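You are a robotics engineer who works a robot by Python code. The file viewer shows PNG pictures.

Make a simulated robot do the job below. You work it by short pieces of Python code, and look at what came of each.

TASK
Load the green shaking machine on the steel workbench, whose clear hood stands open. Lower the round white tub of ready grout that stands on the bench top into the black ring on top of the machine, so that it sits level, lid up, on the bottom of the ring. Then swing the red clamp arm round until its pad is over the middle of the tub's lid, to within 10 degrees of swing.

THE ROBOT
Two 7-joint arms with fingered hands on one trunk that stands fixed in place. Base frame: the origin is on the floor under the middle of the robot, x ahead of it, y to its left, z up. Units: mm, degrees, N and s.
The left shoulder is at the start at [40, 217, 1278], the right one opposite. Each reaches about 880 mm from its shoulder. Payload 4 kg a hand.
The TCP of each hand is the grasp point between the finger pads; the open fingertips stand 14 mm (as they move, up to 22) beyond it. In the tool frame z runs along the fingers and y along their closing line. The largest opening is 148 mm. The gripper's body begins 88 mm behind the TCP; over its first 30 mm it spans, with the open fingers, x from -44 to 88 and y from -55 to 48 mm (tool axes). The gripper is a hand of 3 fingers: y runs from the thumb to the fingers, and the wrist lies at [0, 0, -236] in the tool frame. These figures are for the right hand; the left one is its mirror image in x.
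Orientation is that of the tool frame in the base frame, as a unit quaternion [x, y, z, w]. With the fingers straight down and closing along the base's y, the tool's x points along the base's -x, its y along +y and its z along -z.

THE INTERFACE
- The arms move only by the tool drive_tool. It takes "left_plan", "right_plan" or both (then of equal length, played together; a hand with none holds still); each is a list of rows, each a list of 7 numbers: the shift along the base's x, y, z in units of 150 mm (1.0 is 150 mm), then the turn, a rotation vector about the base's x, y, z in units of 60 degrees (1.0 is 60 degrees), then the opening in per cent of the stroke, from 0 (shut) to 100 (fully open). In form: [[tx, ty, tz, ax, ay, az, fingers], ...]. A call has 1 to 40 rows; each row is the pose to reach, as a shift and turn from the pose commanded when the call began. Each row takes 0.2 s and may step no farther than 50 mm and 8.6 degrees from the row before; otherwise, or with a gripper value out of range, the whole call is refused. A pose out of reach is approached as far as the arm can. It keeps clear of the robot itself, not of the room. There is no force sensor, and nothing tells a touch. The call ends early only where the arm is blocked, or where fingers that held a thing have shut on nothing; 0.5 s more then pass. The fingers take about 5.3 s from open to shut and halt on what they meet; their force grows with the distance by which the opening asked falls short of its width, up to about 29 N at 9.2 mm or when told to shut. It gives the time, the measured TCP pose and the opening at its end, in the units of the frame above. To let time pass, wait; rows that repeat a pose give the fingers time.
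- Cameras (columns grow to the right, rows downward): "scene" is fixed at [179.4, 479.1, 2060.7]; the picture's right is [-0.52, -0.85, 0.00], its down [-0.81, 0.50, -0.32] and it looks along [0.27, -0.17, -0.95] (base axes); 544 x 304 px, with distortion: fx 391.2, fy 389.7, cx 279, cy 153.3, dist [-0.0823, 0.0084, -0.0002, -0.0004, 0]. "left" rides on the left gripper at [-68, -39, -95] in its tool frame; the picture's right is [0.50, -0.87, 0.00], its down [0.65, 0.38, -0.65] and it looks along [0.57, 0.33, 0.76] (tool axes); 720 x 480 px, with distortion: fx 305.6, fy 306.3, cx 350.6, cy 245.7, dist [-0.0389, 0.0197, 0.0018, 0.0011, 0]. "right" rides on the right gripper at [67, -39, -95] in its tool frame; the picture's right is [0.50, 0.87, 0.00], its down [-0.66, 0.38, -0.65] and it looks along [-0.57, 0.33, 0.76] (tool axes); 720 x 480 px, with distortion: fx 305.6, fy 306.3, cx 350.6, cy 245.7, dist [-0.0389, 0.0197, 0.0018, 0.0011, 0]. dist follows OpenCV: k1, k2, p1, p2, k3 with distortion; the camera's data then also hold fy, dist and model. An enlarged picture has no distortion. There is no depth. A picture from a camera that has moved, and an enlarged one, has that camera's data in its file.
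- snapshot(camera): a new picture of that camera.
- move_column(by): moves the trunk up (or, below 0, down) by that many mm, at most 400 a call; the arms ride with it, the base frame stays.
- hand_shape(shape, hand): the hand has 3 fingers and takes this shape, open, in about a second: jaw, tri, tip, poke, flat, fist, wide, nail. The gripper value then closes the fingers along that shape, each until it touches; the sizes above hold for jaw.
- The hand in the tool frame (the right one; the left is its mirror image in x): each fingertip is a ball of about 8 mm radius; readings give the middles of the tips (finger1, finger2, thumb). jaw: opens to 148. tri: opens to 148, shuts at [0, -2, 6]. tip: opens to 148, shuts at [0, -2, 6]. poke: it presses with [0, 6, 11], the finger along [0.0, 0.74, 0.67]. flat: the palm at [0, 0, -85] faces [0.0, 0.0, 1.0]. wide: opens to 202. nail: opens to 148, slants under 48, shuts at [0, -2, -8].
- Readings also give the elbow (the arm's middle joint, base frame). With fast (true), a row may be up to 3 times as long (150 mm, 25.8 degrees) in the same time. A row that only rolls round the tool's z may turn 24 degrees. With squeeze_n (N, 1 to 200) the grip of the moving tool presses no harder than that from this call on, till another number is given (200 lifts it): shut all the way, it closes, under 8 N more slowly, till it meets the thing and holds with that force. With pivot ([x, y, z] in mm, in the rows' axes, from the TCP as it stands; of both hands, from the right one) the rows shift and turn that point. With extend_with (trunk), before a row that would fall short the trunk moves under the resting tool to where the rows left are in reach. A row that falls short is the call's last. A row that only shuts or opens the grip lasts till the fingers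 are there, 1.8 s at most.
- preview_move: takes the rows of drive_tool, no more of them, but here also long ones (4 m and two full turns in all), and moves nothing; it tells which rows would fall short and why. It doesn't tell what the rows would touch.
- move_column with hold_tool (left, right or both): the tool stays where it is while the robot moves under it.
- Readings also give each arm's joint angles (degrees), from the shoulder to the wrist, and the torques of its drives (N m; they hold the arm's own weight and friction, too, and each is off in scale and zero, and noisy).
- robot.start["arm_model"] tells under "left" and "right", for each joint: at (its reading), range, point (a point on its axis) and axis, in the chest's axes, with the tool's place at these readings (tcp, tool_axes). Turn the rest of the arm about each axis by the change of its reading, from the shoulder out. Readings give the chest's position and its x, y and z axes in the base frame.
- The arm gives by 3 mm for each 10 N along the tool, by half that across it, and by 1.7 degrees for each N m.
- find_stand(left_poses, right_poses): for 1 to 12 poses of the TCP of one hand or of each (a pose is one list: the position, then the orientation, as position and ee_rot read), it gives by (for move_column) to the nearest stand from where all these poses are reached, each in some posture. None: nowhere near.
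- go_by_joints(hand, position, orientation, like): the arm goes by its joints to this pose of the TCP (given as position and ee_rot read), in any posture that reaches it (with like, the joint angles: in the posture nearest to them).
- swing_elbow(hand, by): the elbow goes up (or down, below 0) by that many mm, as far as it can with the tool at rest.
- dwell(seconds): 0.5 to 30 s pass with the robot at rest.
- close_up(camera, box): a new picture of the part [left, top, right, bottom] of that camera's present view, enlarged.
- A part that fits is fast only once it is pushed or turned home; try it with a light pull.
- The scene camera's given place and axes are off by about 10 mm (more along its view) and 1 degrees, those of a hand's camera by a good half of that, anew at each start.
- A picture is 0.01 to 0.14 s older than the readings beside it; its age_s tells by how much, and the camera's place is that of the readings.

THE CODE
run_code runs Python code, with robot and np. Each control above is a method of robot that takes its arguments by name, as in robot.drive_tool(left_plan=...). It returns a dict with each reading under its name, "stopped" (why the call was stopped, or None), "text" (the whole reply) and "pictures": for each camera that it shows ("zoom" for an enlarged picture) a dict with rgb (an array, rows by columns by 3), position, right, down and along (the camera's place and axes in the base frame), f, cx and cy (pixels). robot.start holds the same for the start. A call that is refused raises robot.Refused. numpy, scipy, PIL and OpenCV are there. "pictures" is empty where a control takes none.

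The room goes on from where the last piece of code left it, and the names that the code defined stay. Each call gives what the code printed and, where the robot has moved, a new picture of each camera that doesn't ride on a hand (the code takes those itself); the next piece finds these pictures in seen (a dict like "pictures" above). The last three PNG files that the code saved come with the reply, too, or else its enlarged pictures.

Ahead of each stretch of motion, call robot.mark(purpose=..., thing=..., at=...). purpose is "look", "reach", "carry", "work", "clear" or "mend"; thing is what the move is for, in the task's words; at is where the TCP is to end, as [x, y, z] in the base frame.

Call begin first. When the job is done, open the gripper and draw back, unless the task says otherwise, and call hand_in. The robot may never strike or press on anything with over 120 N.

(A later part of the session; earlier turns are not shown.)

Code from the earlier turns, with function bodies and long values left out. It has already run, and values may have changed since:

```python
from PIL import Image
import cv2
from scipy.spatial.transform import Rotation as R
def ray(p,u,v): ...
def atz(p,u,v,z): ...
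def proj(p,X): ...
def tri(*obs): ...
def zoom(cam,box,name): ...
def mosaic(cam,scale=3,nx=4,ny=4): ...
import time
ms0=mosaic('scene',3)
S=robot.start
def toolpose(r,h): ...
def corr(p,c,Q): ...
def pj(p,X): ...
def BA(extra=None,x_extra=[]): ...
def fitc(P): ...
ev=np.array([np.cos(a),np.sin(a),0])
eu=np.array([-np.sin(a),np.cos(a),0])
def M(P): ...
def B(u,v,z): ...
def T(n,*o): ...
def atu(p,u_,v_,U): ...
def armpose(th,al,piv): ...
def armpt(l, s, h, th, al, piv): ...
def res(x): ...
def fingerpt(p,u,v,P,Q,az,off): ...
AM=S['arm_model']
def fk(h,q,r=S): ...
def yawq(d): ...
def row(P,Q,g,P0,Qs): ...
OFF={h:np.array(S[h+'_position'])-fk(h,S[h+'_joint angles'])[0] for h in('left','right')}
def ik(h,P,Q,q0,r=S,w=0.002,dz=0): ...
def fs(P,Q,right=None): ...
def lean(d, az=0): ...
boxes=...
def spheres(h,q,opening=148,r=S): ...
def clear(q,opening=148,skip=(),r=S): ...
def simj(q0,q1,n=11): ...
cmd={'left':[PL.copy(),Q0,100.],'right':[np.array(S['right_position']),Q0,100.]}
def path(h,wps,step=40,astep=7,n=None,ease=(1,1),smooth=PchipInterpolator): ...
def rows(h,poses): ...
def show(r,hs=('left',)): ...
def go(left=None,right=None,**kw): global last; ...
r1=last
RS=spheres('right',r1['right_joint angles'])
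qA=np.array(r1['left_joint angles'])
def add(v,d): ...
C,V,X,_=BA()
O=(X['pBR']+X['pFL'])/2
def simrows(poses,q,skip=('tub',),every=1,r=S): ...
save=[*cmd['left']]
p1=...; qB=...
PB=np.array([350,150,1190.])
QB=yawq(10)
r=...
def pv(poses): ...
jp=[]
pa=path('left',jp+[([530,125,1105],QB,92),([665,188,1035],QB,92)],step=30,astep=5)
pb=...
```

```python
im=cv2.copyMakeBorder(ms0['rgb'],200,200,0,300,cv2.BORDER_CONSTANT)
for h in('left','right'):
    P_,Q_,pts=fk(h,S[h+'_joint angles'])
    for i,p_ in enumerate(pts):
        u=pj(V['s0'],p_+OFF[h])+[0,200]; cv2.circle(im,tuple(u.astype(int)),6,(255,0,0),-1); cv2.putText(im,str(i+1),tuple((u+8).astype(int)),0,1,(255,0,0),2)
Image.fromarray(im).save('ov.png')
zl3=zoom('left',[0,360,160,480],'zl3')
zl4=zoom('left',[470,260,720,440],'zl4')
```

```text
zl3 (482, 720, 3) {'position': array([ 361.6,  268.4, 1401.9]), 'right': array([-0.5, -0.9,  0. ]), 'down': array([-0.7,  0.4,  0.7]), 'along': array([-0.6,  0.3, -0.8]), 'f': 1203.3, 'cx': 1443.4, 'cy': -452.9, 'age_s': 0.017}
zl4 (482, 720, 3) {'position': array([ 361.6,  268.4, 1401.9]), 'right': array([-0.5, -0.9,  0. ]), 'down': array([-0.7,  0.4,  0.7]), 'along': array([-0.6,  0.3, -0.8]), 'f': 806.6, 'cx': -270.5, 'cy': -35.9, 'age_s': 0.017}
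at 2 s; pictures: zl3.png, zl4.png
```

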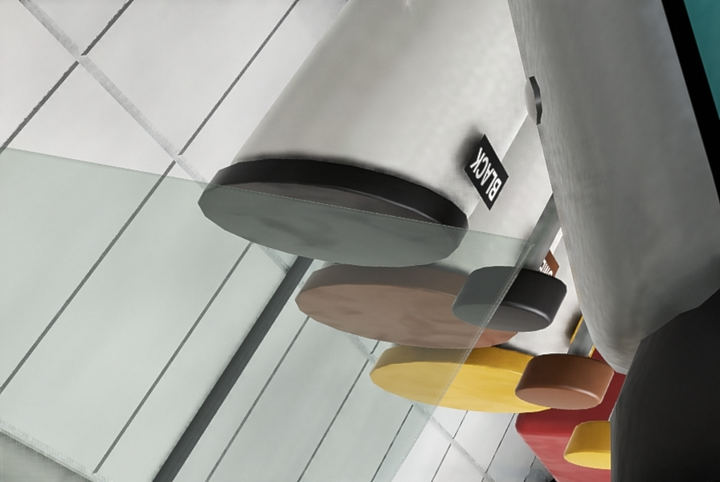

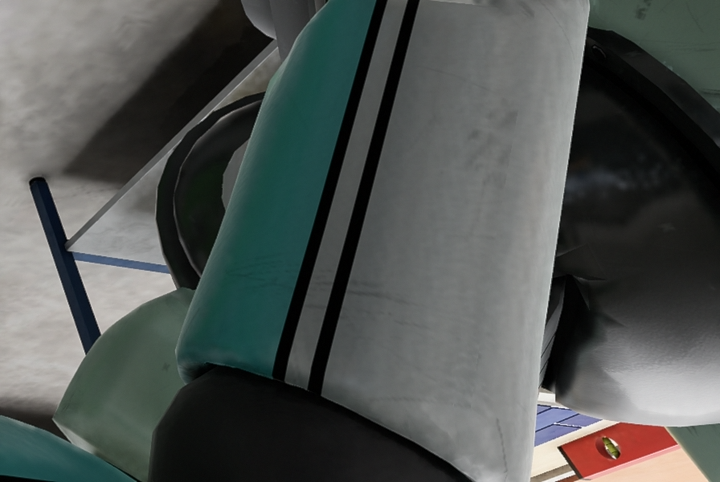

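View /workdir/runs/start0/ov.png

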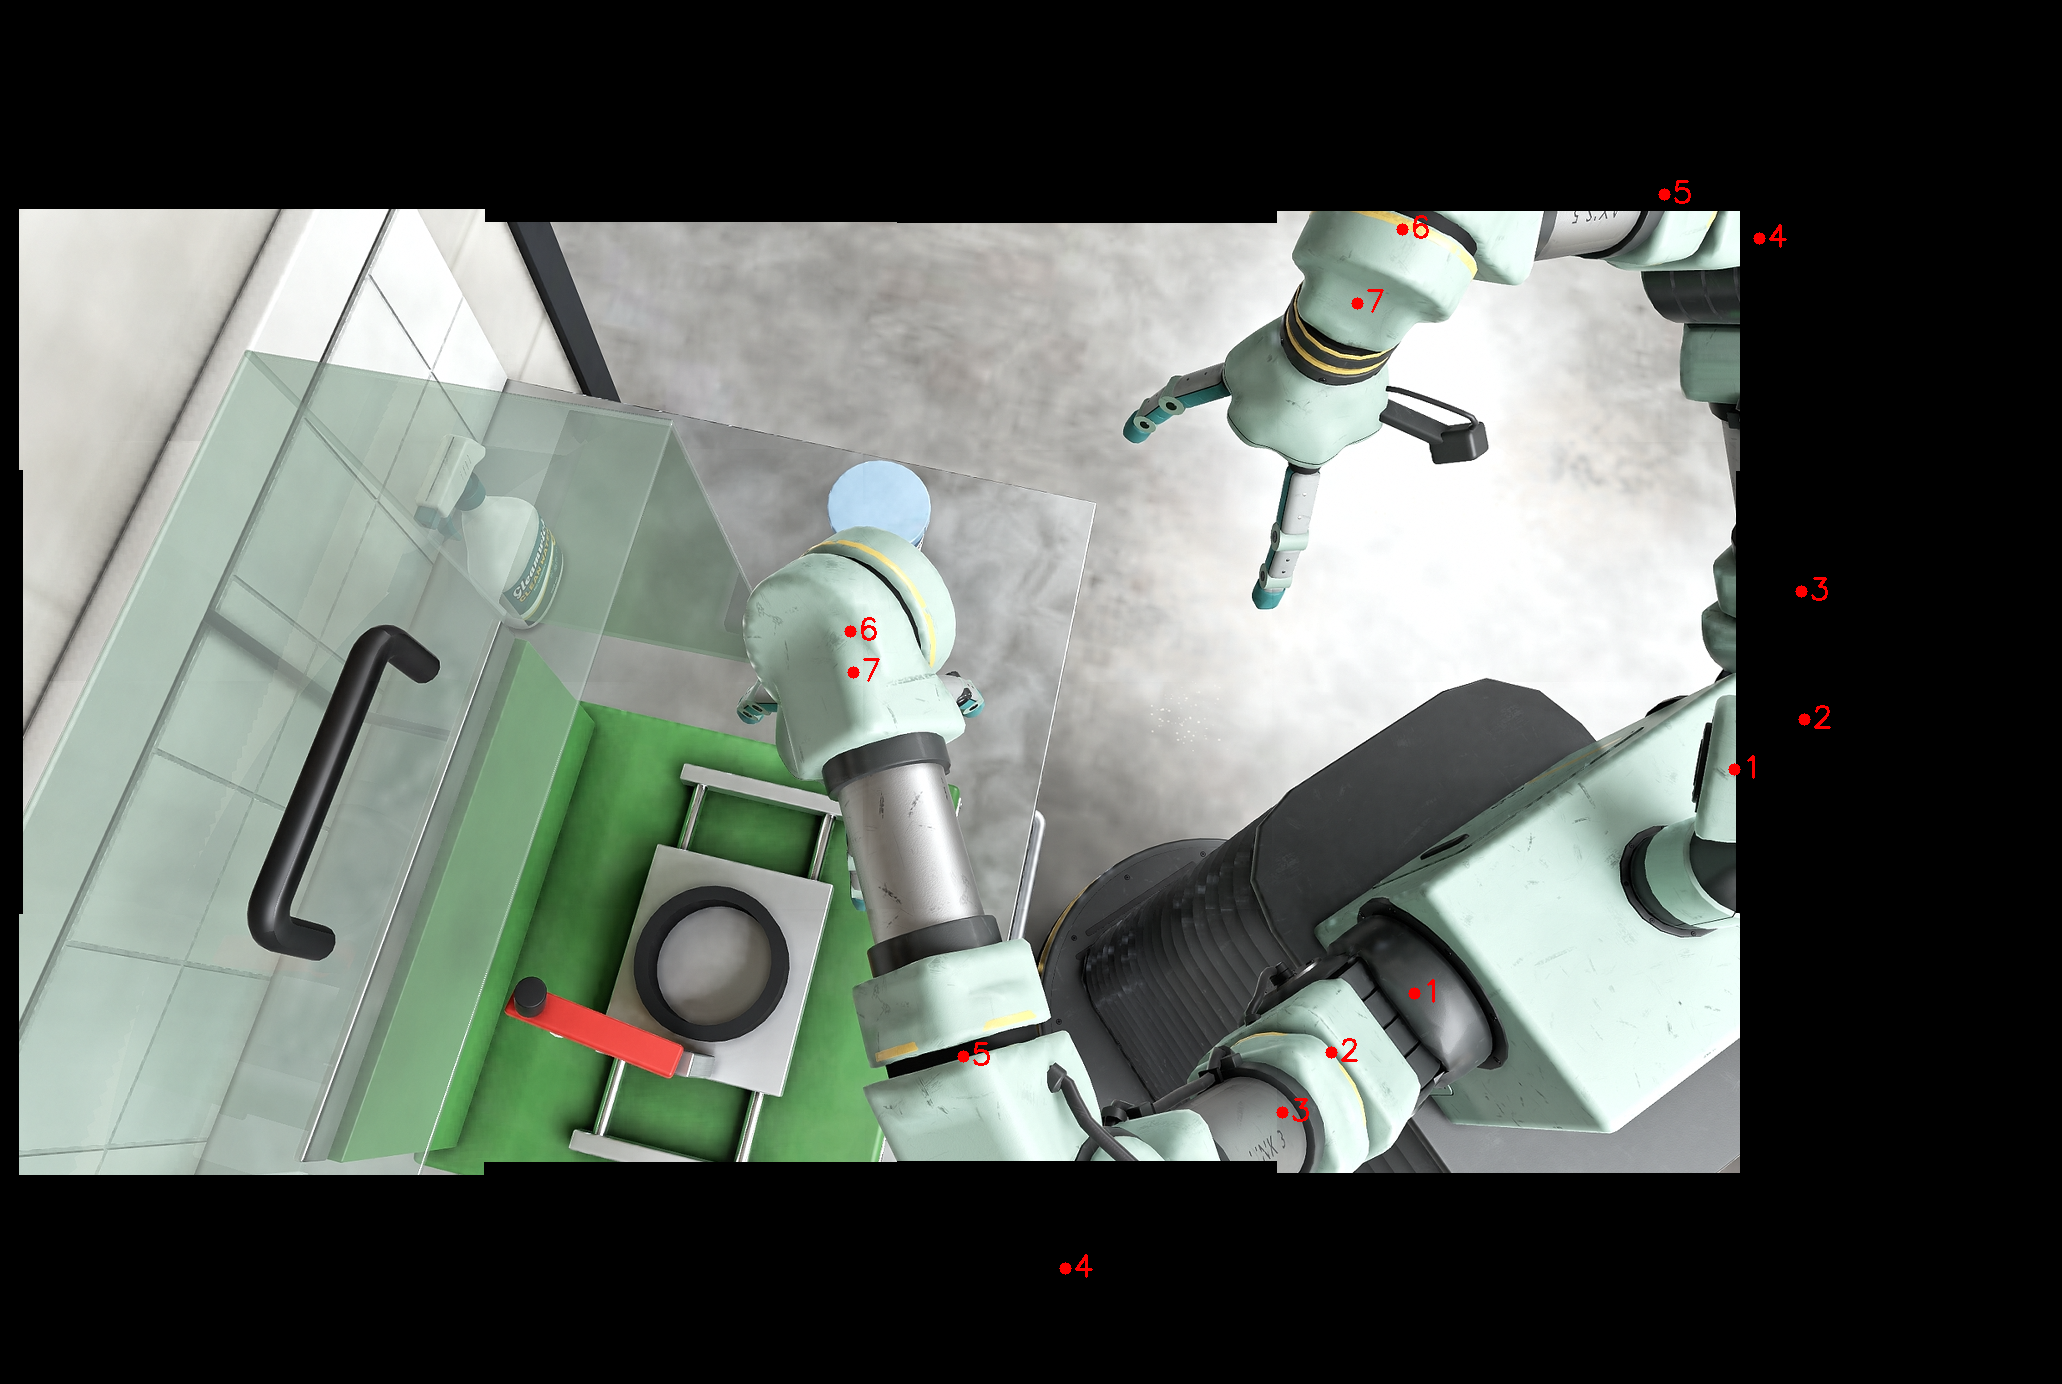

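```python
cl3=corr(zl3,C['left'],toolpose(r1,'left')[1])
for U in(175,185,190,195,205):
    print(U,'l1',[M(atu(cl3,*q,U)) for q in[(5,149),(205,183),(533,242),(392,478)]],'l0',[M(atu(V['l0'],*q,U)) for q in[(122,743),(290,775)]])
print('black plunger',M(tri((V['l0'],305,828),(V['l1'],283,910))[0]))
```

```text
175 l1 [array([ 175. ,   89.6, 1278.9]), array([ 175. ,   43.4, 1282.6]), array([ 175. ,  -36.3, 1289.5]), array([ 175. ,  -32.7, 1339.5])] l0 [array([ 175. ,  173.6, 1274.5]), array([ 175. ,   88.4, 1281.2])]
185 l1 [array([ 185. ,   96.3, 1275.6]), array([ 185. ,   49. , 1279.3]), array([ 185. ,  -32.8, 1286.4]), array([ 185. ,  -29. , 1337.7])] l0 [array([ 185. ,  180.3, 1269.9]), array([ 185. ,   92.8, 1276.8])]
190 l1 [array([ 190. ,   99.7, 1274. ]), array([ 190. ,   51.8, 1277.7]), array([ 190. ,  -31. , 1284.9]), array([ 190. ,  -27.2, 1336.8])] l0 [array([ 190. ,  183.6, 1267.6]), array([ 190. ,   95. , 1274.6])]
195 l1 [array([ 195. ,  103.1, 1272.3]), array([ 195. ,   54.6, 1276.1]), array([ 195. ,  -29.2, 1283.4]), array([ 195. ,  -25.4, 1335.9])] l0 [array([ 195. ,  186.9, 1265.3]), array([ 195. ,   97.1, 1272.4])]
205 l1 [array([ 205. ,  109.9, 1269. ]), array([ 205. ,   60.2, 1272.8]), array([ 205. ,  -25.6, 1280.3]), array([ 205. ,  -21.7, 1334.1])] l0 [array([ 205. ,  193.5, 1260.7]), array([ 205. ,  101.5, 1268. ])]
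black plunger [  73.5  -22.3 1338.2]
at 2 s; pictures: none, as the robot has not moved
```

```python
mL=AM['left']; AXL=np.array(mL['axis']); AXL/=np.linalg.norm(AXL,axis=1)[:,None]; PTL=np.array(mL['point']); ATL=np.array(mL['at']); LO,HI=np.array(mL['range']).T
KX=[np.array([[0,-a_[2],a_[1]],[a_[2],0,-a_[0]],[-a_[1],a_[0],0]]) for a_ in AXL]; KX2=[k@k for k in KX]
AC=np.array(S['chest axes']).T; CC=np.array(S['chest position'])+OFF['left']; TA=R.from_matrix(np.array(mL['tool_axes']).T).as_matrix()
def fkj(q,dz=0):
    Rm=AC.copy(); t=CC+[0,0,dz]; pts=np.zeros((7,3)); ax=np.zeros((7,3)); d=np.radians(q-ATL)
    for i in range(7):
        pts[i]=Rm@PTL[i]+t; ax[i]=Rm@AXL[i]; Rm=Rm@(np.eye(3)+np.sin(d[i])*KX[i]+(1-np.cos(d[i]))*KX2[i]); t=pts[i]-Rm@PTL[i]
    P=Rm@mL['tcp']+t; return P,Rm@TA,pts,ax
def track(q,P,Qm,W=np.ones(7),dz=0,push=0):
    q=q.copy()
    for it in range(8):
        p_,m,pts,ax=fkj(q,dz); E=Qm@m.T; e=np.r_[P-p_,150*np.array([E[2,1]-E[1,2],E[0,2]-E[2,0],E[1,0]-E[0,1]])]
        if np.linalg.norm(e)<.05 and it>0: break
        J=np.r_[np.cross(ax,p_-pts).T,300*ax.T]; Ji=W[:,None]*J.T@np.linalg.inv(J@(W[:,None]*J.T)+25*np.eye(6))
        dq=np.degrees(Ji@e)
        if it==0 and push: dq+=(np.eye(7)-Ji@J)@(np.clip(q,LO+15,HI-15)-q)*push
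        q=np.clip(q+dq,LO,HI)
    return q,np.linalg.norm(e)
boxes['sideR']=[(-197,-188),(-31,210),(1283,1620)]; boxes['sideL']=[(187,194),(-31,210),(1283,1620)]
def clr(q,opening=136,skip=('tub',),dz=0):
    P,Q,pts,ax=fkj(q,dz); f=(pts[5]-pts[4]); L=np.linalg.norm(f); f/=L
    s=[(pts[3],58,'elbow'),(pts[4]-84*f,48,'rear'),(pts[4]-42*f,45,'fore'),(pts[4],43,'fore'),(pts[4]+25*f,42,'fore'),(pts[4]+80*f,28,'fore'),(pts[4]+140*f,38,'fore'),(pts[5],55,'wrist'),(pts[6],45,'wrist'),(P+Q@[0,0,-115],48,'palm'),(P+Q@[-75,-43,-105],24,'cam')]
    rt=opening/2+8
    for az in(30,150,270):
        e=np.array([np.cos(np.radians(az)),np.sin(np.radians(az)),0])
        for rr,zz in((rt,5),(rt*.75+17,-18),(68,-48),(54,-72)): s.append((P+Q@(e*rr+[0,0,zz]),11,'finger'))
    c=np.array([a_[0] for a_ in s]); rad=np.array([a_[1] for a_ in s]); m=np.c_[(c-O)@eu,(c-O)@ev,c[:,2]]; out=[]
    for n,b in boxes.items():
        if n in skip: continue
        b=np.array(b); d=np.linalg.norm(np.maximum(0,np.maximum(b[:,0]-m,m-b[:,1])),axis=1)-rad; i=d.argmin(); out.append((round(d[i]),n,s[i][2]))
    d=np.linalg.norm(c[:,None]-RC[None],axis=2)-rad[:,None]-RR[None]; out.append((round(d.min()),'right',''))
    return sorted(out)
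RC=np.array([a_[0] for a_ in RS]); RR=np.array([a_[1] for a_ in RS])
def sim(poses,q,every=0,W=np.ones(7),push=.3,skip=('tub',),dz=0):
    worst=(999,); em=0; dm=0
    for i,(P,Q,g) in enumerate(poses):
        qn,e=track(q,np.array(P),Q.as_matrix(),W,dz,push); dm=max(dm,abs(qn-q).max()); q=qn; em=max(em,e); c=clr(q,g*1.48,skip,dz); worst=min(worst,c[0])
        if every and (i%every==0 or i==len(poses)-1): print(i,np.array(P),q,round(e,1),'elb',M(fkj(q,dz)[2][3]),c[:2])
    return q,worst,em,dm
tail=[([345,190,1165],QB,92),([530,125,1100],QB,92),([665,188,1035],QB,92)]
good=[]
for w1 in([230,400,1250],[210,420,1260],[230,440,1230],[200,380,1250],[200,400,1210],[220,460,1250],[245,470,1220]):
  for w2 in([250,410,1170],[270,450,1180],[250,380,1160],[240,420,1175],[280,480,1185]):
    pp=path('left',[(w1,yawq(2),92),(w2,yawq(5),92)]+tail,step=30); q,w,em,dm=sim(pp,qA)
    print(w1,w2,len(pp),q,w,round(em),round(dm))
```

```text
[230, 400, 1250] [250, 410, 1170] 30 [-66.  147.   53.   57.6 -82.7  83.2 -73.8] (-41, 'sideR', 'fore') 198 14
[230, 400, 1250] [270, 450, 1180] 31 [-66.  147.   53.   57.6 -82.7  83.2 -73.8] (-41, 'sideR', 'fore') 198 13
[230, 400, 1250] [250, 380, 1160] 29 [-66.  147.   53.   57.6 -82.7  83.2 -73.8] (-41, 'sideR', 'fore') 198 14
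[230, 400, 1250] [240, 420, 1175] 30 [-66.  147.   53.   57.6 -82.7  83.2 -73.8] (-41, 'sideR', 'fore') 198 16
[230, 400, 1250] [280, 480, 1185] 33 [-66.  147.   53.   57.6 -82.7  83.2 -73.8] (-41, 'sideR', 'fore') 198 10
[210, 420, 1260] [250, 410, 1170] 31 [-66.  147.   53.   57.6 -82.7  83.2 -73.8] (-41, 'sideR', 'fore') 198 17
[210, 420, 1260] [270, 450, 1180] 33 [-66.  147.   53.   57.6 -82.7  83.1 -73.8] (-41, 'sideR', 'fore') 198 14
[210, 420, 1260] [250, 380, 1160] 31 [-66.  147.   53.   57.6 -82.7  83.2 -73.8] (-41, 'sideR', 'fore') 198 19
[210, 420, 1260] [240, 420, 1175] 31 [-66.  147.   53.   57.6 -82.7  83.2 -73.8] (-41, 'sideR', 'fore') 198 18
[210, 420, 1260] [280, 480, 1185] 34 [-66.  147.   53.   57.6 -82.7  83.2 -73.8] (-41, 'sideR', 'fore') 198 12
[230, 440, 1230] [250, 410, 1170] 31 [-66.  147.   53.   57.6 -82.7  83.2 -73.8] (-41, 'sideR', 'fore') 198 16
[230, 440, 1230] [270, 450, 1180] 32 [-66.  147.   53.   57.6 -82.7  83.2 -73.8] (-41, 'sideR', 'fore') 198 13
[230, 440, 1230] [250, 380, 1160] 31 [-66.  147.   53.   57.6 -82.7  83.2 -73.8] (-41, 'sideR', 'fore') 198 18
[230, 440, 1230] [240, 420, 1175] 31 [-66.  147.   53.   57.6 -82.7  83.2 -73.8] (-41, 'sideR', 'fore') 198 17
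[230, 440, 1230] [280, 480, 1185] 33 [-66.  147.   53.   57.6 -82.7  83.2 -73.8] (-41, 'sideR', 'fore') 198 11
[200, 380, 1250] [250, 410, 1170] 31 [-66.  147.   53.   57.6 -82.7  83.1 -73.8] (-41, 'sideR', 'fore') 198 17
[200, 380, 1250] [270, 450, 1180] 33 [-66.  147.   53.   57.6 -82.7  83.1 -73.8] (-41, 'sideR', 'fore') 198 14
[200, 380, 1250] [250, 380, 1160] 30 [-66.  147.   53.   57.6 -82.7  83.2 -73.8] (-41, 'sideR', 'fore') 198 16
[200, 380, 1250] [240, 420, 1175] 31 [-66.  147.   53.   57.6 -82.7  83.2 -73.8] (-41, 'sideR', 'fore') 198 18
[200, 380, 1250] [280, 480, 1185] 34 [-66.  147.   53.   57.6 -82.7  83.2 -73.8] (-41, 'sideR', 'fore') 198 11
[200, 400, 1210] [250, 410, 1170] 31 [-66.  147.   53.   57.6 -82.7  83.1 -73.8] (-41, 'sideR', 'fore') 198 18
[200, 400, 1210] [270, 450, 1180] 33 [-66.  147.   53.   57.6 -82.7  83.1 -73.8] (-41, 'sideR', 'fore') 198 15
[200, 400, 1210] [250, 380, 1160] 30 [-66.  147.   53.   57.6 -82.7  83.2 -73.8] (-41, 'sideR', 'fore') 198 21
[200, 400, 1210] [240, 420, 1175] 31 [-66.  147.   53.   57.6 -82.7  83.2 -73.8] (-41, 'sideR', 'fore') 198 19
[200, 400, 1210] [280, 480, 1185] 34 [-66.  147.   53.   57.6 -82.7  83.2 -73.8] (-41, 'sideR', 'fore') 198 12
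[220, 460, 1250] [250, 410, 1170] 32 [-66.  147.   53.   57.6 -82.7  83.2 -73.8] (-41, 'sideR', 'fore') 198 19
[220, 460, 1250] [270, 450, 1180] 33 [-66.  147.   53.   57.6 -82.7  83.2 -73.8] (-41, 'sideR', 'fore') 198 14
[220, 460, 1250] [250, 380, 1160] 32 [-66.  147.   53.   57.6 -82.7  83.2 -73.8] (-41, 'sideR', 'fore') 198 21
[220, 460, 1250] [240, 420, 1175] 32 [-66.  147.   53.   57.6 -82.7  83.2 -73.8] (-41, 'sideR', 'fore') 198 20
[220, 460, 1250] [280, 480, 1185] 34 [-66.  147.   53.   57.6 -82.7  83.2 -73.8] (-41, 'sideR', 'fore') 198 12
[245, 470, 1220] [250, 410, 1170] 32 [-66.  147.   53.   57.6 -82.7  83.2 -73.8] (-41, 'sideR', 'fore') 198 16
[245, 470, 1220] [270, 450, 1180] 32 [-66.  147.   53.   57.6 -82.7  83.2 -73.8] (-41, 'sideR', 'fore') 198 14
[245, 470, 1220] [250, 380, 1160] 32 [-66.  147.   53.   57.6 -82.7  83.2 -73.8] (-41, 'sideR', 'fore') 198 17
[245, 470, 1220] [240, 420, 1175] 32 [-66.  147.   53.   57.6 -82.7  83.2 -73.8] (-41, 'sideR', 'fore') 198 17
[245, 470, 1220] [280, 480, 1185] 33 [-66.  147.   53.   57.6 -82.7  83.2 -73.8] (-41, 'sideR', 'fore') 198 11
at 2 s; pictures: none, as the robot has not moved
```

```python
t=time.time()
print('direct',pv(path('left',tail,step=35)))
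print('jp',pv(pa))
for via in([[285,350,1230]],[[275,380,1210]],[[260,400,1200]],[[250,430,1200]],[[260,450,1200]],[[230,400,1250],[250,410,1170]],[[260,450,1200],[300,330,1150]],[[290,330,1170]],[[290,330,1120]]):
    pp=path('left',[(v_,yawq(4),92) for v_ in via]+tail,step=35); print(via,len(pp),pv(pp)[:150])
print(time.time()-t)
```

```text
direct left hand would fall short: row 11, 12, 13, 14, 15, 16, 17, 18 (row 11: joint 1, 2 at its end (1 is at the shoulder); short by 36.0 mm and 0.0 degrees; another posture of the arm reaches the last pose; with extend_with the robot looks for a place from which the rows are in reach)
jp every row is in reach
[[285, 350, 1230]] 21 left hand would fall short: row 13, 14, 15, 16, 17, 18, 19, 20, 21 (row 13: joint 1, 2 at its end (1 is at the shoulder); short by 12.0 mm and 0.0 deg
[[275, 380, 1210]] 22 left hand would fall short: row 15, 16, 17, 18, 19, 20, 21, 22 (row 15: joint 1, 2 at its end (1 is at the shoulder); short by 36.0 mm and 0.0 degrees
[[260, 400, 1200]] 24 left hand would fall short: row 16, 17, 18, 19, 20, 21, 22, 23, 24 (row 16: joint 1, 2 at its end (1 is at the shoulder); short by 8.0 mm and 0.0 degr
[[250, 430, 1200]] 25 left hand would fall short: row 18, 19, 20, 21, 22, 23, 24, 25 (row 18: joint 1, 2 at its end (1 is at the shoulder); short by 35.0 mm and 0.0 degrees
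[[260, 450, 1200]] 26 every row is in reach
[[230, 400, 1250], [250, 410, 1170]] 26 left hand would fall short: row 18, 19, 20, 21, 22, 23, 24, 25, 26 (row 18: joint 1, 2 at its end (1 is at the shoulder); short by 5.0 mm and 0.0 degr
[[260, 450, 1200], [300, 330, 1150]] 26 every row is in reach
[[290, 330, 1170]] 21 left hand would fall short: row 13, 14, 15, 16, 17, 18, 19, 20, 21 (row 13: joint 1, 2 at its end (1 is at the shoulder); short by 8.0 mm and 0.0 degr
[[290, 330, 1120]] 23 left hand would fall short: row 15, 16, 17, 18, 19, 20, 21, 22, 23 (row 15: joint 1, 2 at its end (1 is at the shoulder); short by 11.0 mm and 0.0 deg
5.66768741607666
at 2 s; pictures: scene
```

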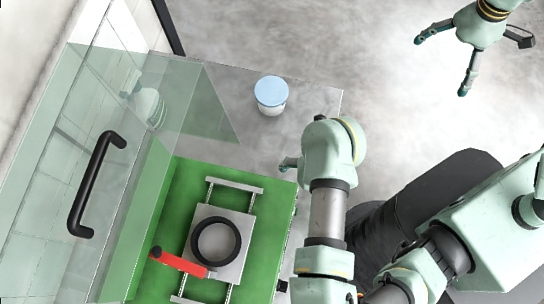

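```python
for z in(1170,1200,1230):
    for y in(410,430,450,470):
        print(z,y,[('ok' if pv(path('left',[([x,y,z],yawq(4),92)]+tail,step=35)).startswith('every') else '--') for x in(220,240,260,280,300)])
```

```text
1170 410 ['--', 'ok', '--', '--', '--']
1170 430 ['ok', 'ok', '--', '--', '--']
1170 450 ['ok', 'ok', '--', '--', '--']
1170 470 ['ok', 'ok', 'ok', 'ok', '--']
1200 410 ['--', '--', '--', '--', '--']
1200 430 ['ok', 'ok', '--', '--', '--']
1200 450 ['ok', 'ok', 'ok', '--', '--']
1200 470 ['ok', 'ok', 'ok', '--', '--']
1230 410 ['--', '--', '--', '--', '--']
1230 430 ['--', '--', '--', '--', '--']
1230 450 ['--', '--', '--', '--', '--']
1230 470 ['--', '--', '--', '--', '--']
at 2 s; pictures: scene
```

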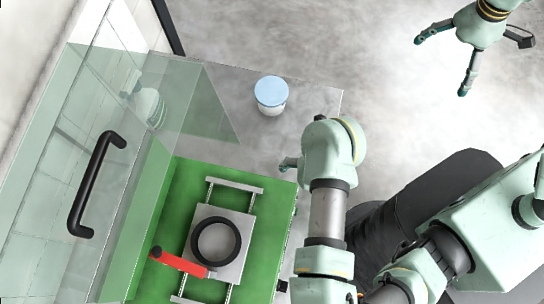

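```python
def selfmotion(P,Q,q,n=60,stepd=4):
    q,e=ik('left',P,Q,q); out=[q]
    for sg in(1,-1):
        qq=q.copy(); prev=None
        for i in range(n):
            p_,m,pts,ax=fkj(qq); J=np.r_[np.cross(ax,p_-pts).T,300*ax.T]; nv=np.linalg.svd(J)[2][-1]
            nv=nv*(sg*np.sign(nv[2]) if prev is None else np.sign(nv@prev)); prev=nv
            q2=qq+nv*stepd
            if (q2<LO+2).any() or (q2>HI-2).any(): break
            qq,e=track(q2,np.array(P,float),Q.as_matrix()); out.append(qq)
    return sorted(out,key=lambda q:fkj(q)[2][3][2])
tail=[([345,190,1170],QB,92),([520,120,1095],QB,92),([665,188,1035],QB,92)]
pp=path('left',[([235,450,1190],yawq(4),92)]+tail,step=35); print(pv(pp+[([665,188,978],QB,92)]))
q=np.array([92,13,-115,41,-95,90,-82.])
for P,Q,g in pp[:5:-1]:
    sm=selfmotion(P,Q,q,25,6); q=ik('left',P,Q,q)[0]
    print(P,[(round(fkj(x)[2][3][2]),clr(x)[0][0],clr(x)[0][1]) for x in sm[::5]])
```

```text
every row is in reach
[ 665.  188. 1035.] [(1230, 67, 'sideR'), (1253, 44, 'sideR'), (1279, 34, 'sideR'), (1305, 41, 'sideR'), (1329, 59, 'sideR')]
[ 655.1  179.6 1039. ] [(1227, 63, 'sideR'), (1253, 36, 'sideR'), (1282, 27, 'sideR'), (1312, 34, 'sideR'), (1340, 53, 'sideR')]
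[ 634.8  163.7 1047.4] [(1225, 55, 'sideR'), (1255, 26, 'sideR'), (1289, 17, 'sideR'), (1324, 25, 'sideR'), (1358, 46, 'sideR')]
[ 607.9  146.2 1058.4] [(1225, 47, 'sideR'), (1258, 17, 'sideR'), (1297, 9, 'sideR'), (1338, 19, 'sideR'), (1377, 41, 'sideR'), (1409, 77, 'sideR')]
[ 579.4  132.3 1070.2] [(1221, 46, 'sideR'), (1255, 15, 'sideR'), (1296, 4, 'sideR'), (1341, 12, 'sideR'), (1386, 33, 'sideR'), (1424, 67, 'sideR')]
[ 549.3  123.  1082.7] [(1225, 38, 'sideR'), (1260, 8, 'sideR'), (1304, 1, 'sideR'), (1352, 10, 'sideR'), (1401, 31, 'sideR'), (1443, 67, 'sideR')]
[ 518.1  120.  1095.8] [(1225, 34, 'sideR'), (1258, 6, 'sideR'), (1302, -2, 'sideR'), (1352, 6, 'sideR'), (1405, 25, 'sideR'), (1453, 58, 'sideR')]
[ 487.3  123.3 1109.4] [(1227, 29, 'sideR'), (1257, 4, 'sideR'), (1300, -1, 'sideR'), (1351, 7, 'sideR'), (1406, 23, 'sideR'), (1458, 52, 'sideR'), (1501, 95, 'sideR')]
[ 457.3  130.8 1123.3] [(1235, 19, 'sideR'), (1265, 2, 'sideR'), (1308, 5, 'sideR'), (1360, 16, 'sideR'), (1417, 31, 'sideR'), (1471, 58, 'sideR'), (1517, 98, 'sideR')]
[ 428.   141.2 1137. ] [(1244, 13, 'sideR'), (1272, 6, 'sideR'), (1316, 16, 'sideR'), (1369, 28, 'sideR'), (1426, 45, 'sideR'), (1482, 69, 'sideR'), (1530, 105, 'right')]
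[ 399.5  154.3 1149.8] [(1256, 13, 'sideR'), (1287, 19, 'sideR'), (1333, 29, 'sideR'), (1388, 43, 'sideR'), (1445, 62, 'sideR'), (1502, 89, 'sideR'), (1549, 120, 'right')]
[ 371.8  170.  1161.4] [(1263, 22, 'sideR'), (1294, 32, 'sideR'), (1340, 45, 'sideR'), (1393, 61, 'sideR'), (1450, 81, 'sideR'), (1507, 102, 'front'), (1557, 137, 'front')]
[ 345.5  189.6 1169.9] [(1268, 38, 'sideR'), (1299, 49, 'sideR'), (1344, 67, 'sideR'), (1396, 82, 'sideR'), (1451, 100, 'sideR'), (1508, 101, 'front')]
[ 324.6  215.8 1173.8] [(1270, 62, 'sideR'), (1301, 75, 'sideR'), (1345, 90, 'sideR'), (1394, 104, 'sideR'), (1445, 113, 'front'), (1501, 102, 'front')]
[ 308.3  245.5 1176. ] [(1271, 74, 'post'), (1302, 86, 'arm'), (1343, 106, 'sideL'), (1387, 95, 'sideL'), (1434, 96, 'sideL'), (1486, 107, 'front')]
[ 294.2  276.3 1177.5] [(1272, 55, 'post'), (1302, 78, 'post'), (1338, 70, 'sideL'), (1376, 65, 'sideL'), (1416, 70, 'sideL'), (1465, 90, 'sideL')]
[ 281.5  307.8 1178.7] [(1274, 57, 'post'), (1301, 51, 'sideL'), (1331, 45, 'sideL'), (1360, 47, 'sideL'), (1393, 53, 'sideL'), (1436, 69, 'sideL')]
[ 269.8  339.6 1179.7] [(1276, 39, 'sideL'), (1299, 33, 'sideL'), (1321, 32, 'sideL'), (1341, 36, 'sideL'), (1365, 43, 'sideL'), (1399, 58, 'sideL')]
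[ 258.9  371.7 1180.9] [(1277, 28, 'sideL'), (1294, 32, 'sideL'), (1306, 36, 'sideL'), (1317, 41, 'sideL'), (1329, 47, 'sideL')]
[ 248.6  403.9 1182.4] [(1279, 47, 'sideL'), (1289, 53, 'sideL'), (1292, 55, 'sideL'), (1294, 56, 'sideL'), (1296, 57, 'sideL'), (1298, 58, 'sideL')]
[ 238.9  436.3 1185.3] [(1279, 73, 'sideL')]
at 2 s; pictures: scene
```

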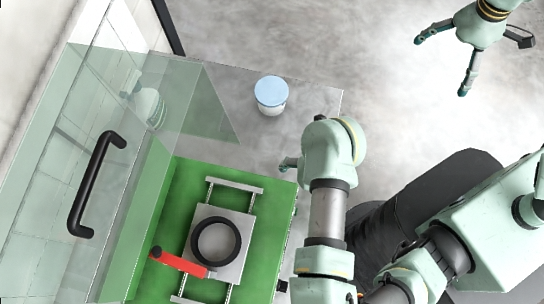

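```python
def nullv(h,q):
    q=np.array(q,float); P0,Q0_,_=fk(h,q); J=np.zeros((6,7))
    for i in range(7):
        d=q.copy(); d[i]+=.01; P1,Q1,_=fk(h,d); J[:3,i]=(P1-P0)/.01; J[3:,i]=300*R.from_matrix(Q1@Q0_.T).as_rotvec()/.01
    n=np.linalg.svd(J)[2][-1]; return n*np.sign(n[2])
np.set_printoptions(precision=2)
for h in('left','right'):
    for r_ in(S,r1):
        q=np.array(r_[h+'_joint angles']); n=nullv(h,q); x=(q-(LO+HI)/2)/((HI-LO)/2)
        print(h,q,n,[round(float((np.sign(x)*abs(x)**(p_-1)/(HI-LO)*200)@n),3) for p_ in(2,4,6,8,12)])
    qa=np.array(S[h+'_joint angles']); qb=np.array(r1[h+'_joint angles']); print('null drift',(qb-qa)@nullv(h,(qa+qb)/2))
np.set_printoptions(precision=1)
```

```text
left [  -1.9  139.    14.7   99.2  -75.7  110.2 -108.5] [-0.13 -0.38  0.54 -0.   -0.55  0.46  0.15] [-0.032, -0.229, -0.237, -0.211, -0.149]
left [  1.1 134.9  25.8 121.  -71.2 102.7 -82.9] [-0.27 -0.39  0.57 -0.   -0.43  0.47  0.21] [0.007, -0.191, -0.181, -0.145, -0.083]
null drift 6.0370123202595725
right [133.8  -0.4 -85.7  71.5 -97.8 133.4 120.3] [-0.28 -0.02  0.47  0.   -0.68  0.48 -0.08] [0.119, 0.097, 0.074, 0.054, 0.026]
right [135.3  22.1 -85.6  93.  -96.2 135.7 118.6] [-0.34 -0.02  0.52  0.   -0.58  0.53 -0.07] [0.049, 0.072, 0.069, 0.058, 0.033]
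null drift -0.6321245867467294
at 2 s; pictures: none, as the robot has not moved
```

```python
pp=path('left',[([235,450,1190],yawq(4),92),([315,230,1175],QB,92),([370,160,1160],QB,92)],step=35)
res_=pv(pp+[([520,120,1095],QB,92),([665,188,1035],QB,92),([665,188,978],QB,92)]); print(len(pp),res_)
if res_.startswith('every'):
    r2=go(pp); qB=np.array(r2['left_joint angles']); print(clr(qB)[:3])
```

```text
17 every row is in reach
t 7.1 stopped None chest [5.3, 0.7, 1277.1]
  left position [370.2, 158.4, 1162.2]
  left ee_rot [-0.087, 0.996, 0.0, 0.0]
  left grip_width 134.8
  left fingertips [[-66.3, 37.6, 5.5], [65.6, 38.0, 6.7], [0.2, -76.2, 5.7]]
  left joint angles [-45.4, 144.5, 58.7, 126.8, -85.1, 81.7, -27.5]
  left joint torques [12.83, 1.51, 4.45, -2.78, -0.02, 0.06, 0.05]
  left elbow [272.0, 408.6, 1485.8]
[(92, 'sideR', 'fore'), (101, 'front', 'rear'), (134, 'right', '')]
at 7 s; pictures: scene
```

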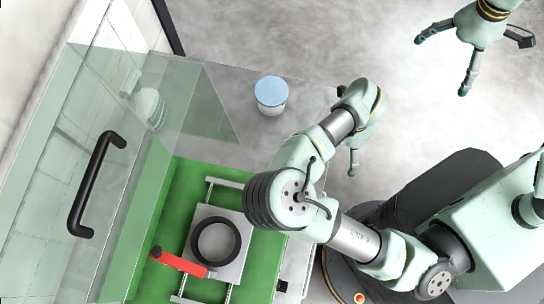

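```python
end=[([520,120,1095],QB,92),([665,188,1035],QB,92)]
print(pv(path('left',end,step=35)))
ms2=mosaic('scene',3); im=ms2['rgb'].copy()
P_,Q_,pts,ax=fkj(qB)
for i,p_ in enumerate(pts):
    u=pj(V['s0'],p_); cv2.circle(im,tuple(u.astype(int)),5,(255,0,0),-1); cv2.putText(im,str(i+1),tuple((u+8).astype(int)),0,1,(255,0,0),2)
e1=np.cross(ax[3],ax[2]); e1/=np.linalg.norm(e1); e2=np.cross(ax[3],e1)
for s_ in(-45,0,45):
    c_=pj(V['s0'],np.array([pts[3]+s_*ax[3]+48*(np.cos(t)*e1+np.sin(t)*e2) for t in np.linspace(0,6.3,40)])); cv2.polylines(im,[c_.astype(np.int32)],True,(255,128,0),1)
Image.fromarray(im).save('ms2.png')
```

```text
left hand would fall short: row 4, 5, 6, 7, 8, 9, 10, 11, 12 (row 4: joint 1, 2 at its end (1 is at the shoulder); short by 29.0 mm and 0.0 degrees; another posture of the arm reaches the last pose; with extend_with the robot looks for a place from which the rows are in reach)
at 7 s; pictures: scene, ms2.png
```

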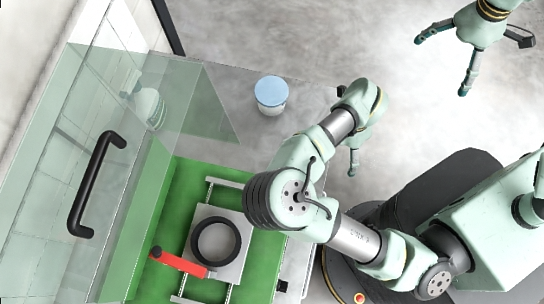

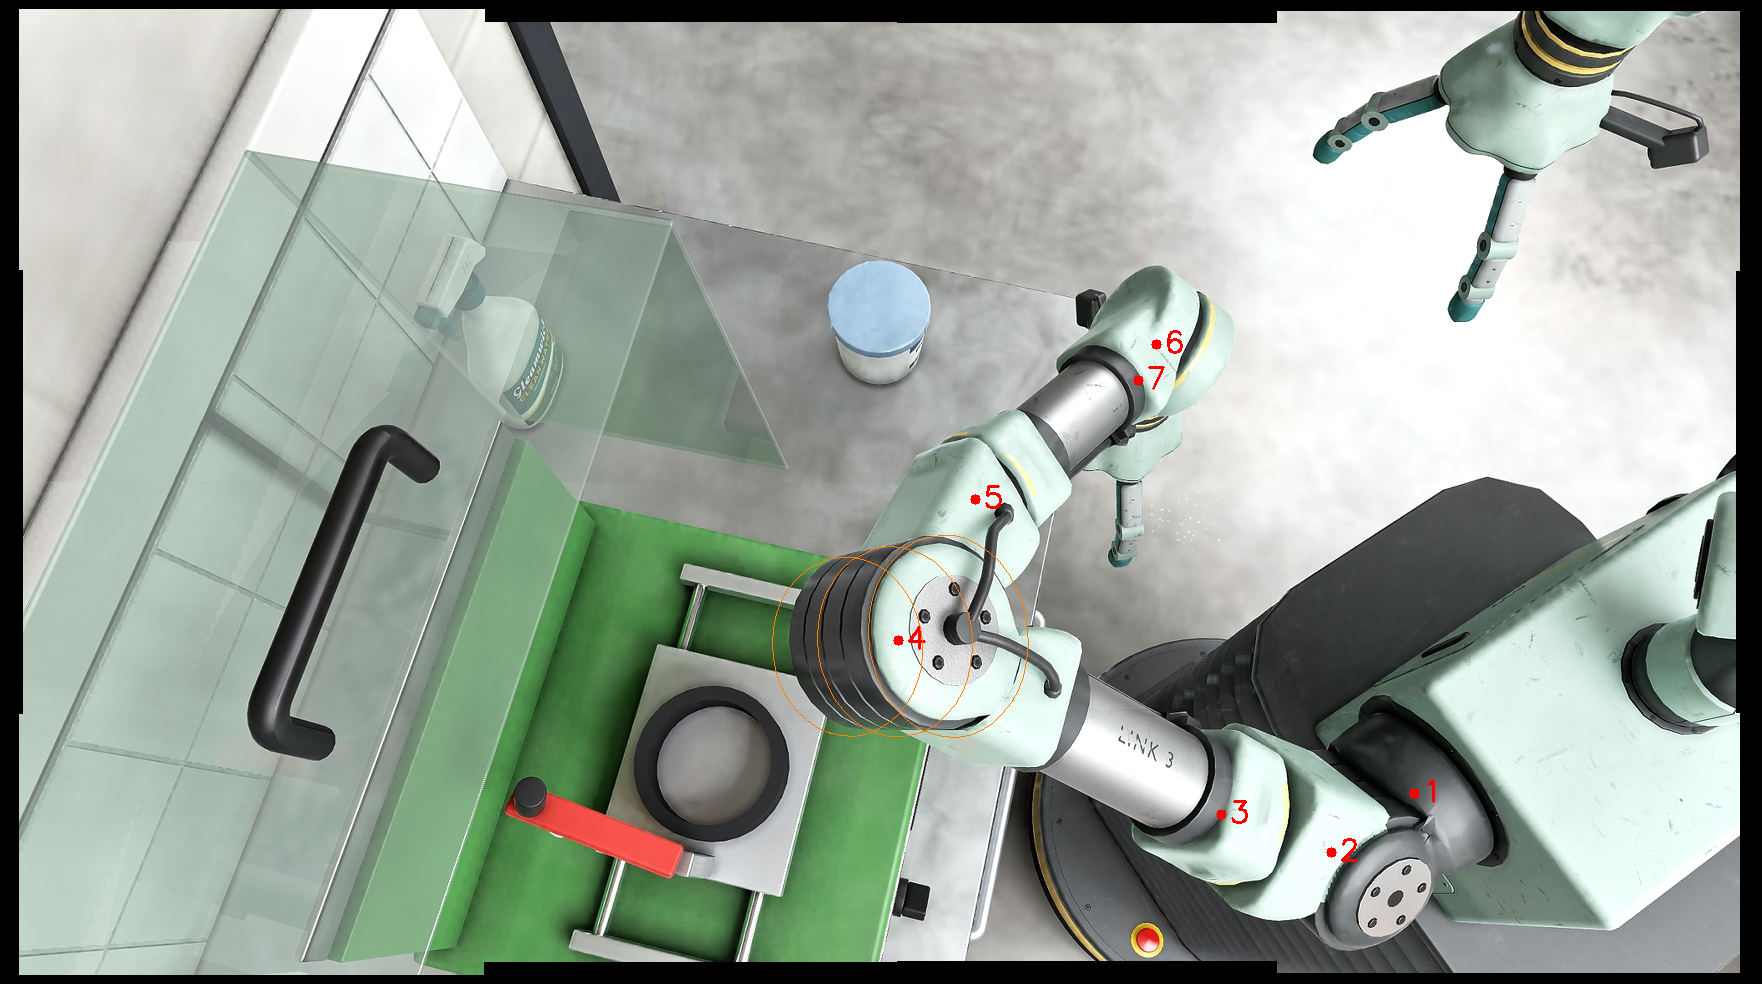

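```python
def clr(q,opening=136,skip=('tub',),dz=0):
    P,Q,pts,ax=fkj(q,dz); f=(pts[5]-pts[4]); L=np.linalg.norm(f); f/=L
    s=[(pts[3]+22*ax[3],50,'elbow'),(pts[3]-22*ax[3],50,'elbow'),((pts[3]+pts[4])/2,44,'rear'),(pts[4]-20*f,43,'fore'),(pts[4]+22*f,42,'fore'),(pts[4]+80*f,28,'fore'),(pts[4]+140*f,38,'fore'),(pts[5],55,'wrist'),(pts[6],45,'wrist'),(P+Q@[0,0,-115],48,'palm'),(P+Q@[-75,-43,-105],24,'cam')]
    rt=opening/2+8
    for az in(30,150,270):
        e=np.array([np.cos(np.radians(az)),np.sin(np.radians(az)),0])
        for rr,zz in((rt,5),(rt*.75+17,-18),(68,-48),(54,-72)): s.append((P+Q@(e*rr+[0,0,zz]),11,'finger'))
    c=np.array([a_[0] for a_ in s]); rad=np.array([a_[1] for a_ in s]); m=np.c_[(c-O)@eu,(c-O)@ev,c[:,2]]; out=[]
    for n,b in boxes.items():
        if n in skip: continue
        b=np.array(b); d=np.linalg.norm(np.maximum(0,np.maximum(b[:,0]-m,m-b[:,1])),axis=1)-rad; i=d.argmin(); out.append((round(d[i]),n,s[i][2]))
    d=np.linalg.norm(c[:,None]-RC[None],axis=2)-rad[:,None]-RR[None]; out.append((round(d.min()),'right',''))
    return sorted(out)
def jinfo(q0,q1):
    A_,B_=fkj(q0)[0],fkj(q1)[0]; dev=0; zmin=9e9; tl=0; w=(999,); xmin=999
    for t in np.linspace(0,1,31):
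        q=q0+(q1-q0)*t; P,Q,pts,ax=fkj(q); s_=np.clip((P-A_)@(B_-A_)/((B_-A_)@(B_-A_)),0,1)
        dev=max(dev,np.linalg.norm(P-A_-s_*(B_-A_))); zmin=min(zmin,P[2]); xmin=min(xmin,P[0]); tl=max(tl,np.degrees(np.arccos(min(1,-Q[2,2])))); w=min(w,clr(q)[0])
    return 'dev',round(dev),'sink',round(min(A_[2],B_[2])-zmin),'xmin',round(xmin),'tilt',round(tl),w
for P in([235,450,1190],[260,400,1180],[290,330,1170],[310,270,1160],[330,220,1150]):
    for q1_ in(60,90,120):
        q,e=ik('left',P,QB,np.array([q1_,70,25-q1_,130,-100,105,-55.])); print(P,q,round(e),jinfo(qB,q))
print(pv(path('left',[([315,230,1175],QB,92),([235,450,1190],QB,92),([315,230,1175],QB,92)]+end,step=35)))
```

```text
[235, 450, 1190] [  45.4  108.6  -23.   130.1 -107.1  123.1  -91.2] 0 ('dev', 83, 'sink', 0, 'xmin', 235, 'tilt', 14, (42, 'sideR', 'cam'))
[235, 450, 1190] [  63.9  100.   -33.2  130.1 -121.2  142.4  -99. ] 0 ('dev', 93, 'sink', 0, 'xmin', 234, 'tilt', 17, (37, 'sideR', 'finger'))
[235, 450, 1190] [  95.5   95.7  -59.8  130.1 -135.7  159.4 -109.9] 0 ('dev', 105, 'sink', 0, 'xmin', 218, 'tilt', 21, (32, 'sideR', 'finger'))
[260, 400, 1180] [  77.8   86.3  -42.8  134.5 -128.9  153.2  -91. ] 0 ('dev', 87, 'sink', 0, 'xmin', 247, 'tilt', 16, (38, 'sideR', 'cam'))
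[260, 400, 1180] [ 100.2   87.2  -66.3  134.5 -125.3  148.9  -88.2] 0 ('dev', 90, 'sink', 0, 'xmin', 240, 'tilt', 16, (35, 'sideR', 'cam'))
[260, 400, 1180] [ 128.2   87.5  -95.2  134.5 -122.7  145.5  -86.3] 0 ('dev', 94, 'sink', 0, 'xmin', 233, 'tilt', 17, (33, 'sideR', 'cam'))
[290, 330, 1170] [  91.6   72.6  -58.8  137.7 -121.4  144.1  -67.1] 0 ('dev', 94, 'sink', 5, 'xmin', 267, 'tilt', 12, (33, 'sideR', 'cam'))
[290, 330, 1170] [ 104.4   74.2  -74.1  137.7 -115.2  135.3  -62.9] 0 ('dev', 94, 'sink', 8, 'xmin', 268, 'tilt', 11, (33, 'sideR', 'cam'))
[290, 330, 1170] [ 126.5   74.5 -100.   137.7 -107.9  124.1  -58.8] 0 ('dev', 95, 'sink', 15, 'xmin', 270, 'tilt', 16, (31, 'ring', 'finger'))
[310, 270, 1160] [  91.1   60.1  -60.8  138.4 -120.4  140.3  -51.7] 0 ('dev', 133, 'sink', 22, 'xmin', 284, 'tilt', 13, (28, 'ring', 'finger'))
[310, 270, 1160] [ 102.7   62.3  -75.5  138.4 -112.1  128.   -46.3] 0 ('dev', 129, 'sink', 22, 'xmin', 287, 'tilt', 16, (28, 'sideR', 'cam'))
[310, 270, 1160] [ 121.1   62.8  -98.2  138.4 -103.2  113.1  -42.1] 0 ('dev', 128, 'sink', 23, 'xmin', 293, 'tilt', 22, (26, 'sideR', 'cam'))
[330, 220, 1150] [  91.1   50.   -64.5  136.2 -121.6  136.9  -42.3] 0 ('dev', 177, 'sink', 28, 'xmin', 299, 'tilt', 17, (15, 'ring', 'finger'))
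[330, 220, 1150] [ 100.9   52.2  -77.1  136.2 -112.8  123.9  -36.6] 0 ('dev', 171, 'sink', 24, 'xmin', 304, 'tilt', 21, (18, 'ring', 'finger'))
[330, 220, 1150] [ 116.4   52.7  -96.6  136.2 -102.9  107.7  -32. ] 0 ('dev', 166, 'sink', 21, 'xmin', 312, 'tilt', 26, (20, 'ring', 'finger'))
left hand would fall short: row 22, 23, 24, 25, 26, 27, 28, 29, 30 (row 22: joint 1, 2 at its end (1 is at the shoulder); short by 7.0 mm and 0.0 degrees; another posture of the arm reaches the last pose; with extend_with the robot looks for a place from which the rows are in reach)
at 7 s; pictures: scene
```

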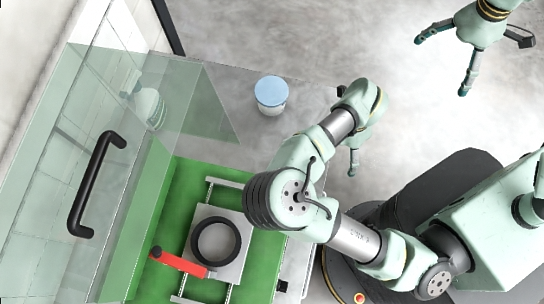

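```python
for P in([230,400,1200],[240,360,1210],[260,320,1210],[280,280,1210],[250,300,1250],[280,240,1250],[300,240,1210]):
    for yw in(10,-15):
        q,e=ik('left',P,yawq(yw),np.array([125,70,-85,130,-100,120,-55.])); print(P,yw,q,round(e),jinfo(qB,q),clr(q)[0])
```

```text
[230, 400, 1200] 10 [ 127.5   89.2  -86.6  136.6 -126.1  157.8  -93.3] 0 ('dev', 99, 'sink', 0, 'xmin', 213, 'tilt', 18, (41, 'sideR', 'cam')) (72, 'sideL', 'elbow')
[230, 400, 1200] -15 [ 127.9   89.2  -87.   136.5 -126.   157.7 -118.3] 0 ('dev', 99, 'sink', 0, 'xmin', 213, 'tilt', 18, (42, 'sideR', 'finger')) (72, 'sideL', 'elbow')
[240, 360, 1210] 10 [ 131.4   81.7  -90.3  138.6 -111.   144.2  -73.4] 0 ('dev', 89, 'sink', 0, 'xmin', 234, 'tilt', 14, (43, 'sideR', 'cam')) (53, 'sideL', 'elbow')
[240, 360, 1210] -15 [ 132.7   81.7  -91.8  138.6 -110.8  143.8  -98.2] 0 ('dev', 89, 'sink', 0, 'xmin', 234, 'tilt', 14, (47, 'sideR', 'cam')) (53, 'sideL', 'elbow')
[260, 320, 1210] 10 [ 127.7   73.4  -89.3  139.1 -103.   132.7  -58.2] 0 ('dev', 85, 'sink', 0, 'xmin', 257, 'tilt', 17, (40, 'sideR', 'cam')) (49, 'sideL', 'elbow')
[260, 320, 1210] -15 [ 128.8   73.4  -90.6  139.1 -102.7  132.2  -83.1] 0 ('dev', 85, 'sink', 0, 'xmin', 257, 'tilt', 17, (44, 'sideR', 'cam')) (50, 'sideL', 'elbow')
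[280, 280, 1210] 10 [124.1  64.9 -87.8 138.2 -99.3 125.2 -47.2] 0 ('dev', 108, 'sink', 0, 'xmin', 278, 'tilt', 21, (35, 'sideR', 'cam')) (70, 'sideL', 'elbow')
[280, 280, 1210] -15 [125.   64.9 -88.9 138.2 -98.9 124.6 -72.1] 0 ('dev', 108, 'sink', 0, 'xmin', 278, 'tilt', 22, (39, 'sideR', 'cam')) (70, 'sideL', 'elbow')
[250, 300, 1250] 10 [132.3  68.1 -85.9 136.5 -96.9 135.4 -55. ] 0 ('dev', 96, 'sink', 0, 'xmin', 250, 'tilt', 21, (42, 'sideR', 'cam')) (62, 'sideL', 'elbow')
[250, 300, 1250] -15 [133.   68.1 -86.7 136.5 -96.6 134.9 -79.9] 0 ('dev', 96, 'sink', 0, 'xmin', 250, 'tilt', 21, (44, 'sideL', 'elbow')) (62, 'sideL', 'elbow')
[280, 240, 1250] 10 [127.   55.9 -84.  134.  -92.9 125.2 -40.7] 0 ('dev', 136, 'sink', 0, 'xmin', 280, 'tilt', 28, (34, 'sideR', 'cam')) (104, 'sideL', 'elbow')
[280, 240, 1250] -15 [127.3  55.9 -84.4 134.  -92.8 124.9 -65.7] 0 ('dev', 136, 'sink', 0, 'xmin', 280, 'tilt', 28, (36, 'sideR', 'cam')) (104, 'sideL', 'elbow')
[300, 240, 1210] 10 [120.9  56.5 -86.5 135.9 -98.  120.5 -39. ] 0 ('dev', 138, 'sink', 0, 'xmin', 296, 'tilt', 25, (29, 'sideR', 'cam')) (106, 'sideL', 'elbow')
[300, 240, 1210] -15 [121.7  56.5 -87.5 135.9 -97.6 119.8 -63.9] 0 ('dev', 137, 'sink', 0, 'xmin', 297, 'tilt', 26, (32, 'sideR', 'cam')) (105, 'sideL', 'elbow')
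at 7 s; pictures: none, as the robot has not moved
```

```python
for P in([275,295,1235],[265,390,1215]):
    q,e=ik('left',P,QB,np.array([125,70,-88,130,-100,120,-55.])); print(P,q,jinfo(qB,q))
    try:
        robot.mark(purpose='mend',thing='arm posture for reaching the tub of ready grout',at=P)
        r=robot.go_by_joints(hand='left',position=P,orientation=QB.as_quat().tolist(),like=q.tolist())
        last=r3=r; show(r); cmd['left']=[np.array(P,float),QB,92]; break
    except robot.Refused as ex: print('refused',ex)
```

```text
[275, 295, 1235] [129.9  66.6 -89.5 135.1 -99.2 130.8 -54.1] ('dev', 100, 'sink', 0, 'xmin', 274, 'tilt', 21, (36, 'sideR', 'cam'))
t 14.7 stopped None chest [4.3, 1.4, 1276.6]
  left position [275.8, 295.8, 1235.7]
  left ee_rot [-0.088, 0.996, 0.0, 0.0]
  left grip_width 134.8
  left fingertips [[-66.3, 37.6, 5.5], [65.6, 38.0, 6.7], [0.2, -76.2, 5.7]]
  left joint angles [127.8, 66.8, -87.0, 135.2, -100.5, 132.2, -54.5]
  left joint torques [8.55, -6.97, 4.04, -3.28, -0.01, 0.1, -0.01]
  left elbow [176.9, 540.2, 1383.7]
at 15 s; pictures: scene
```

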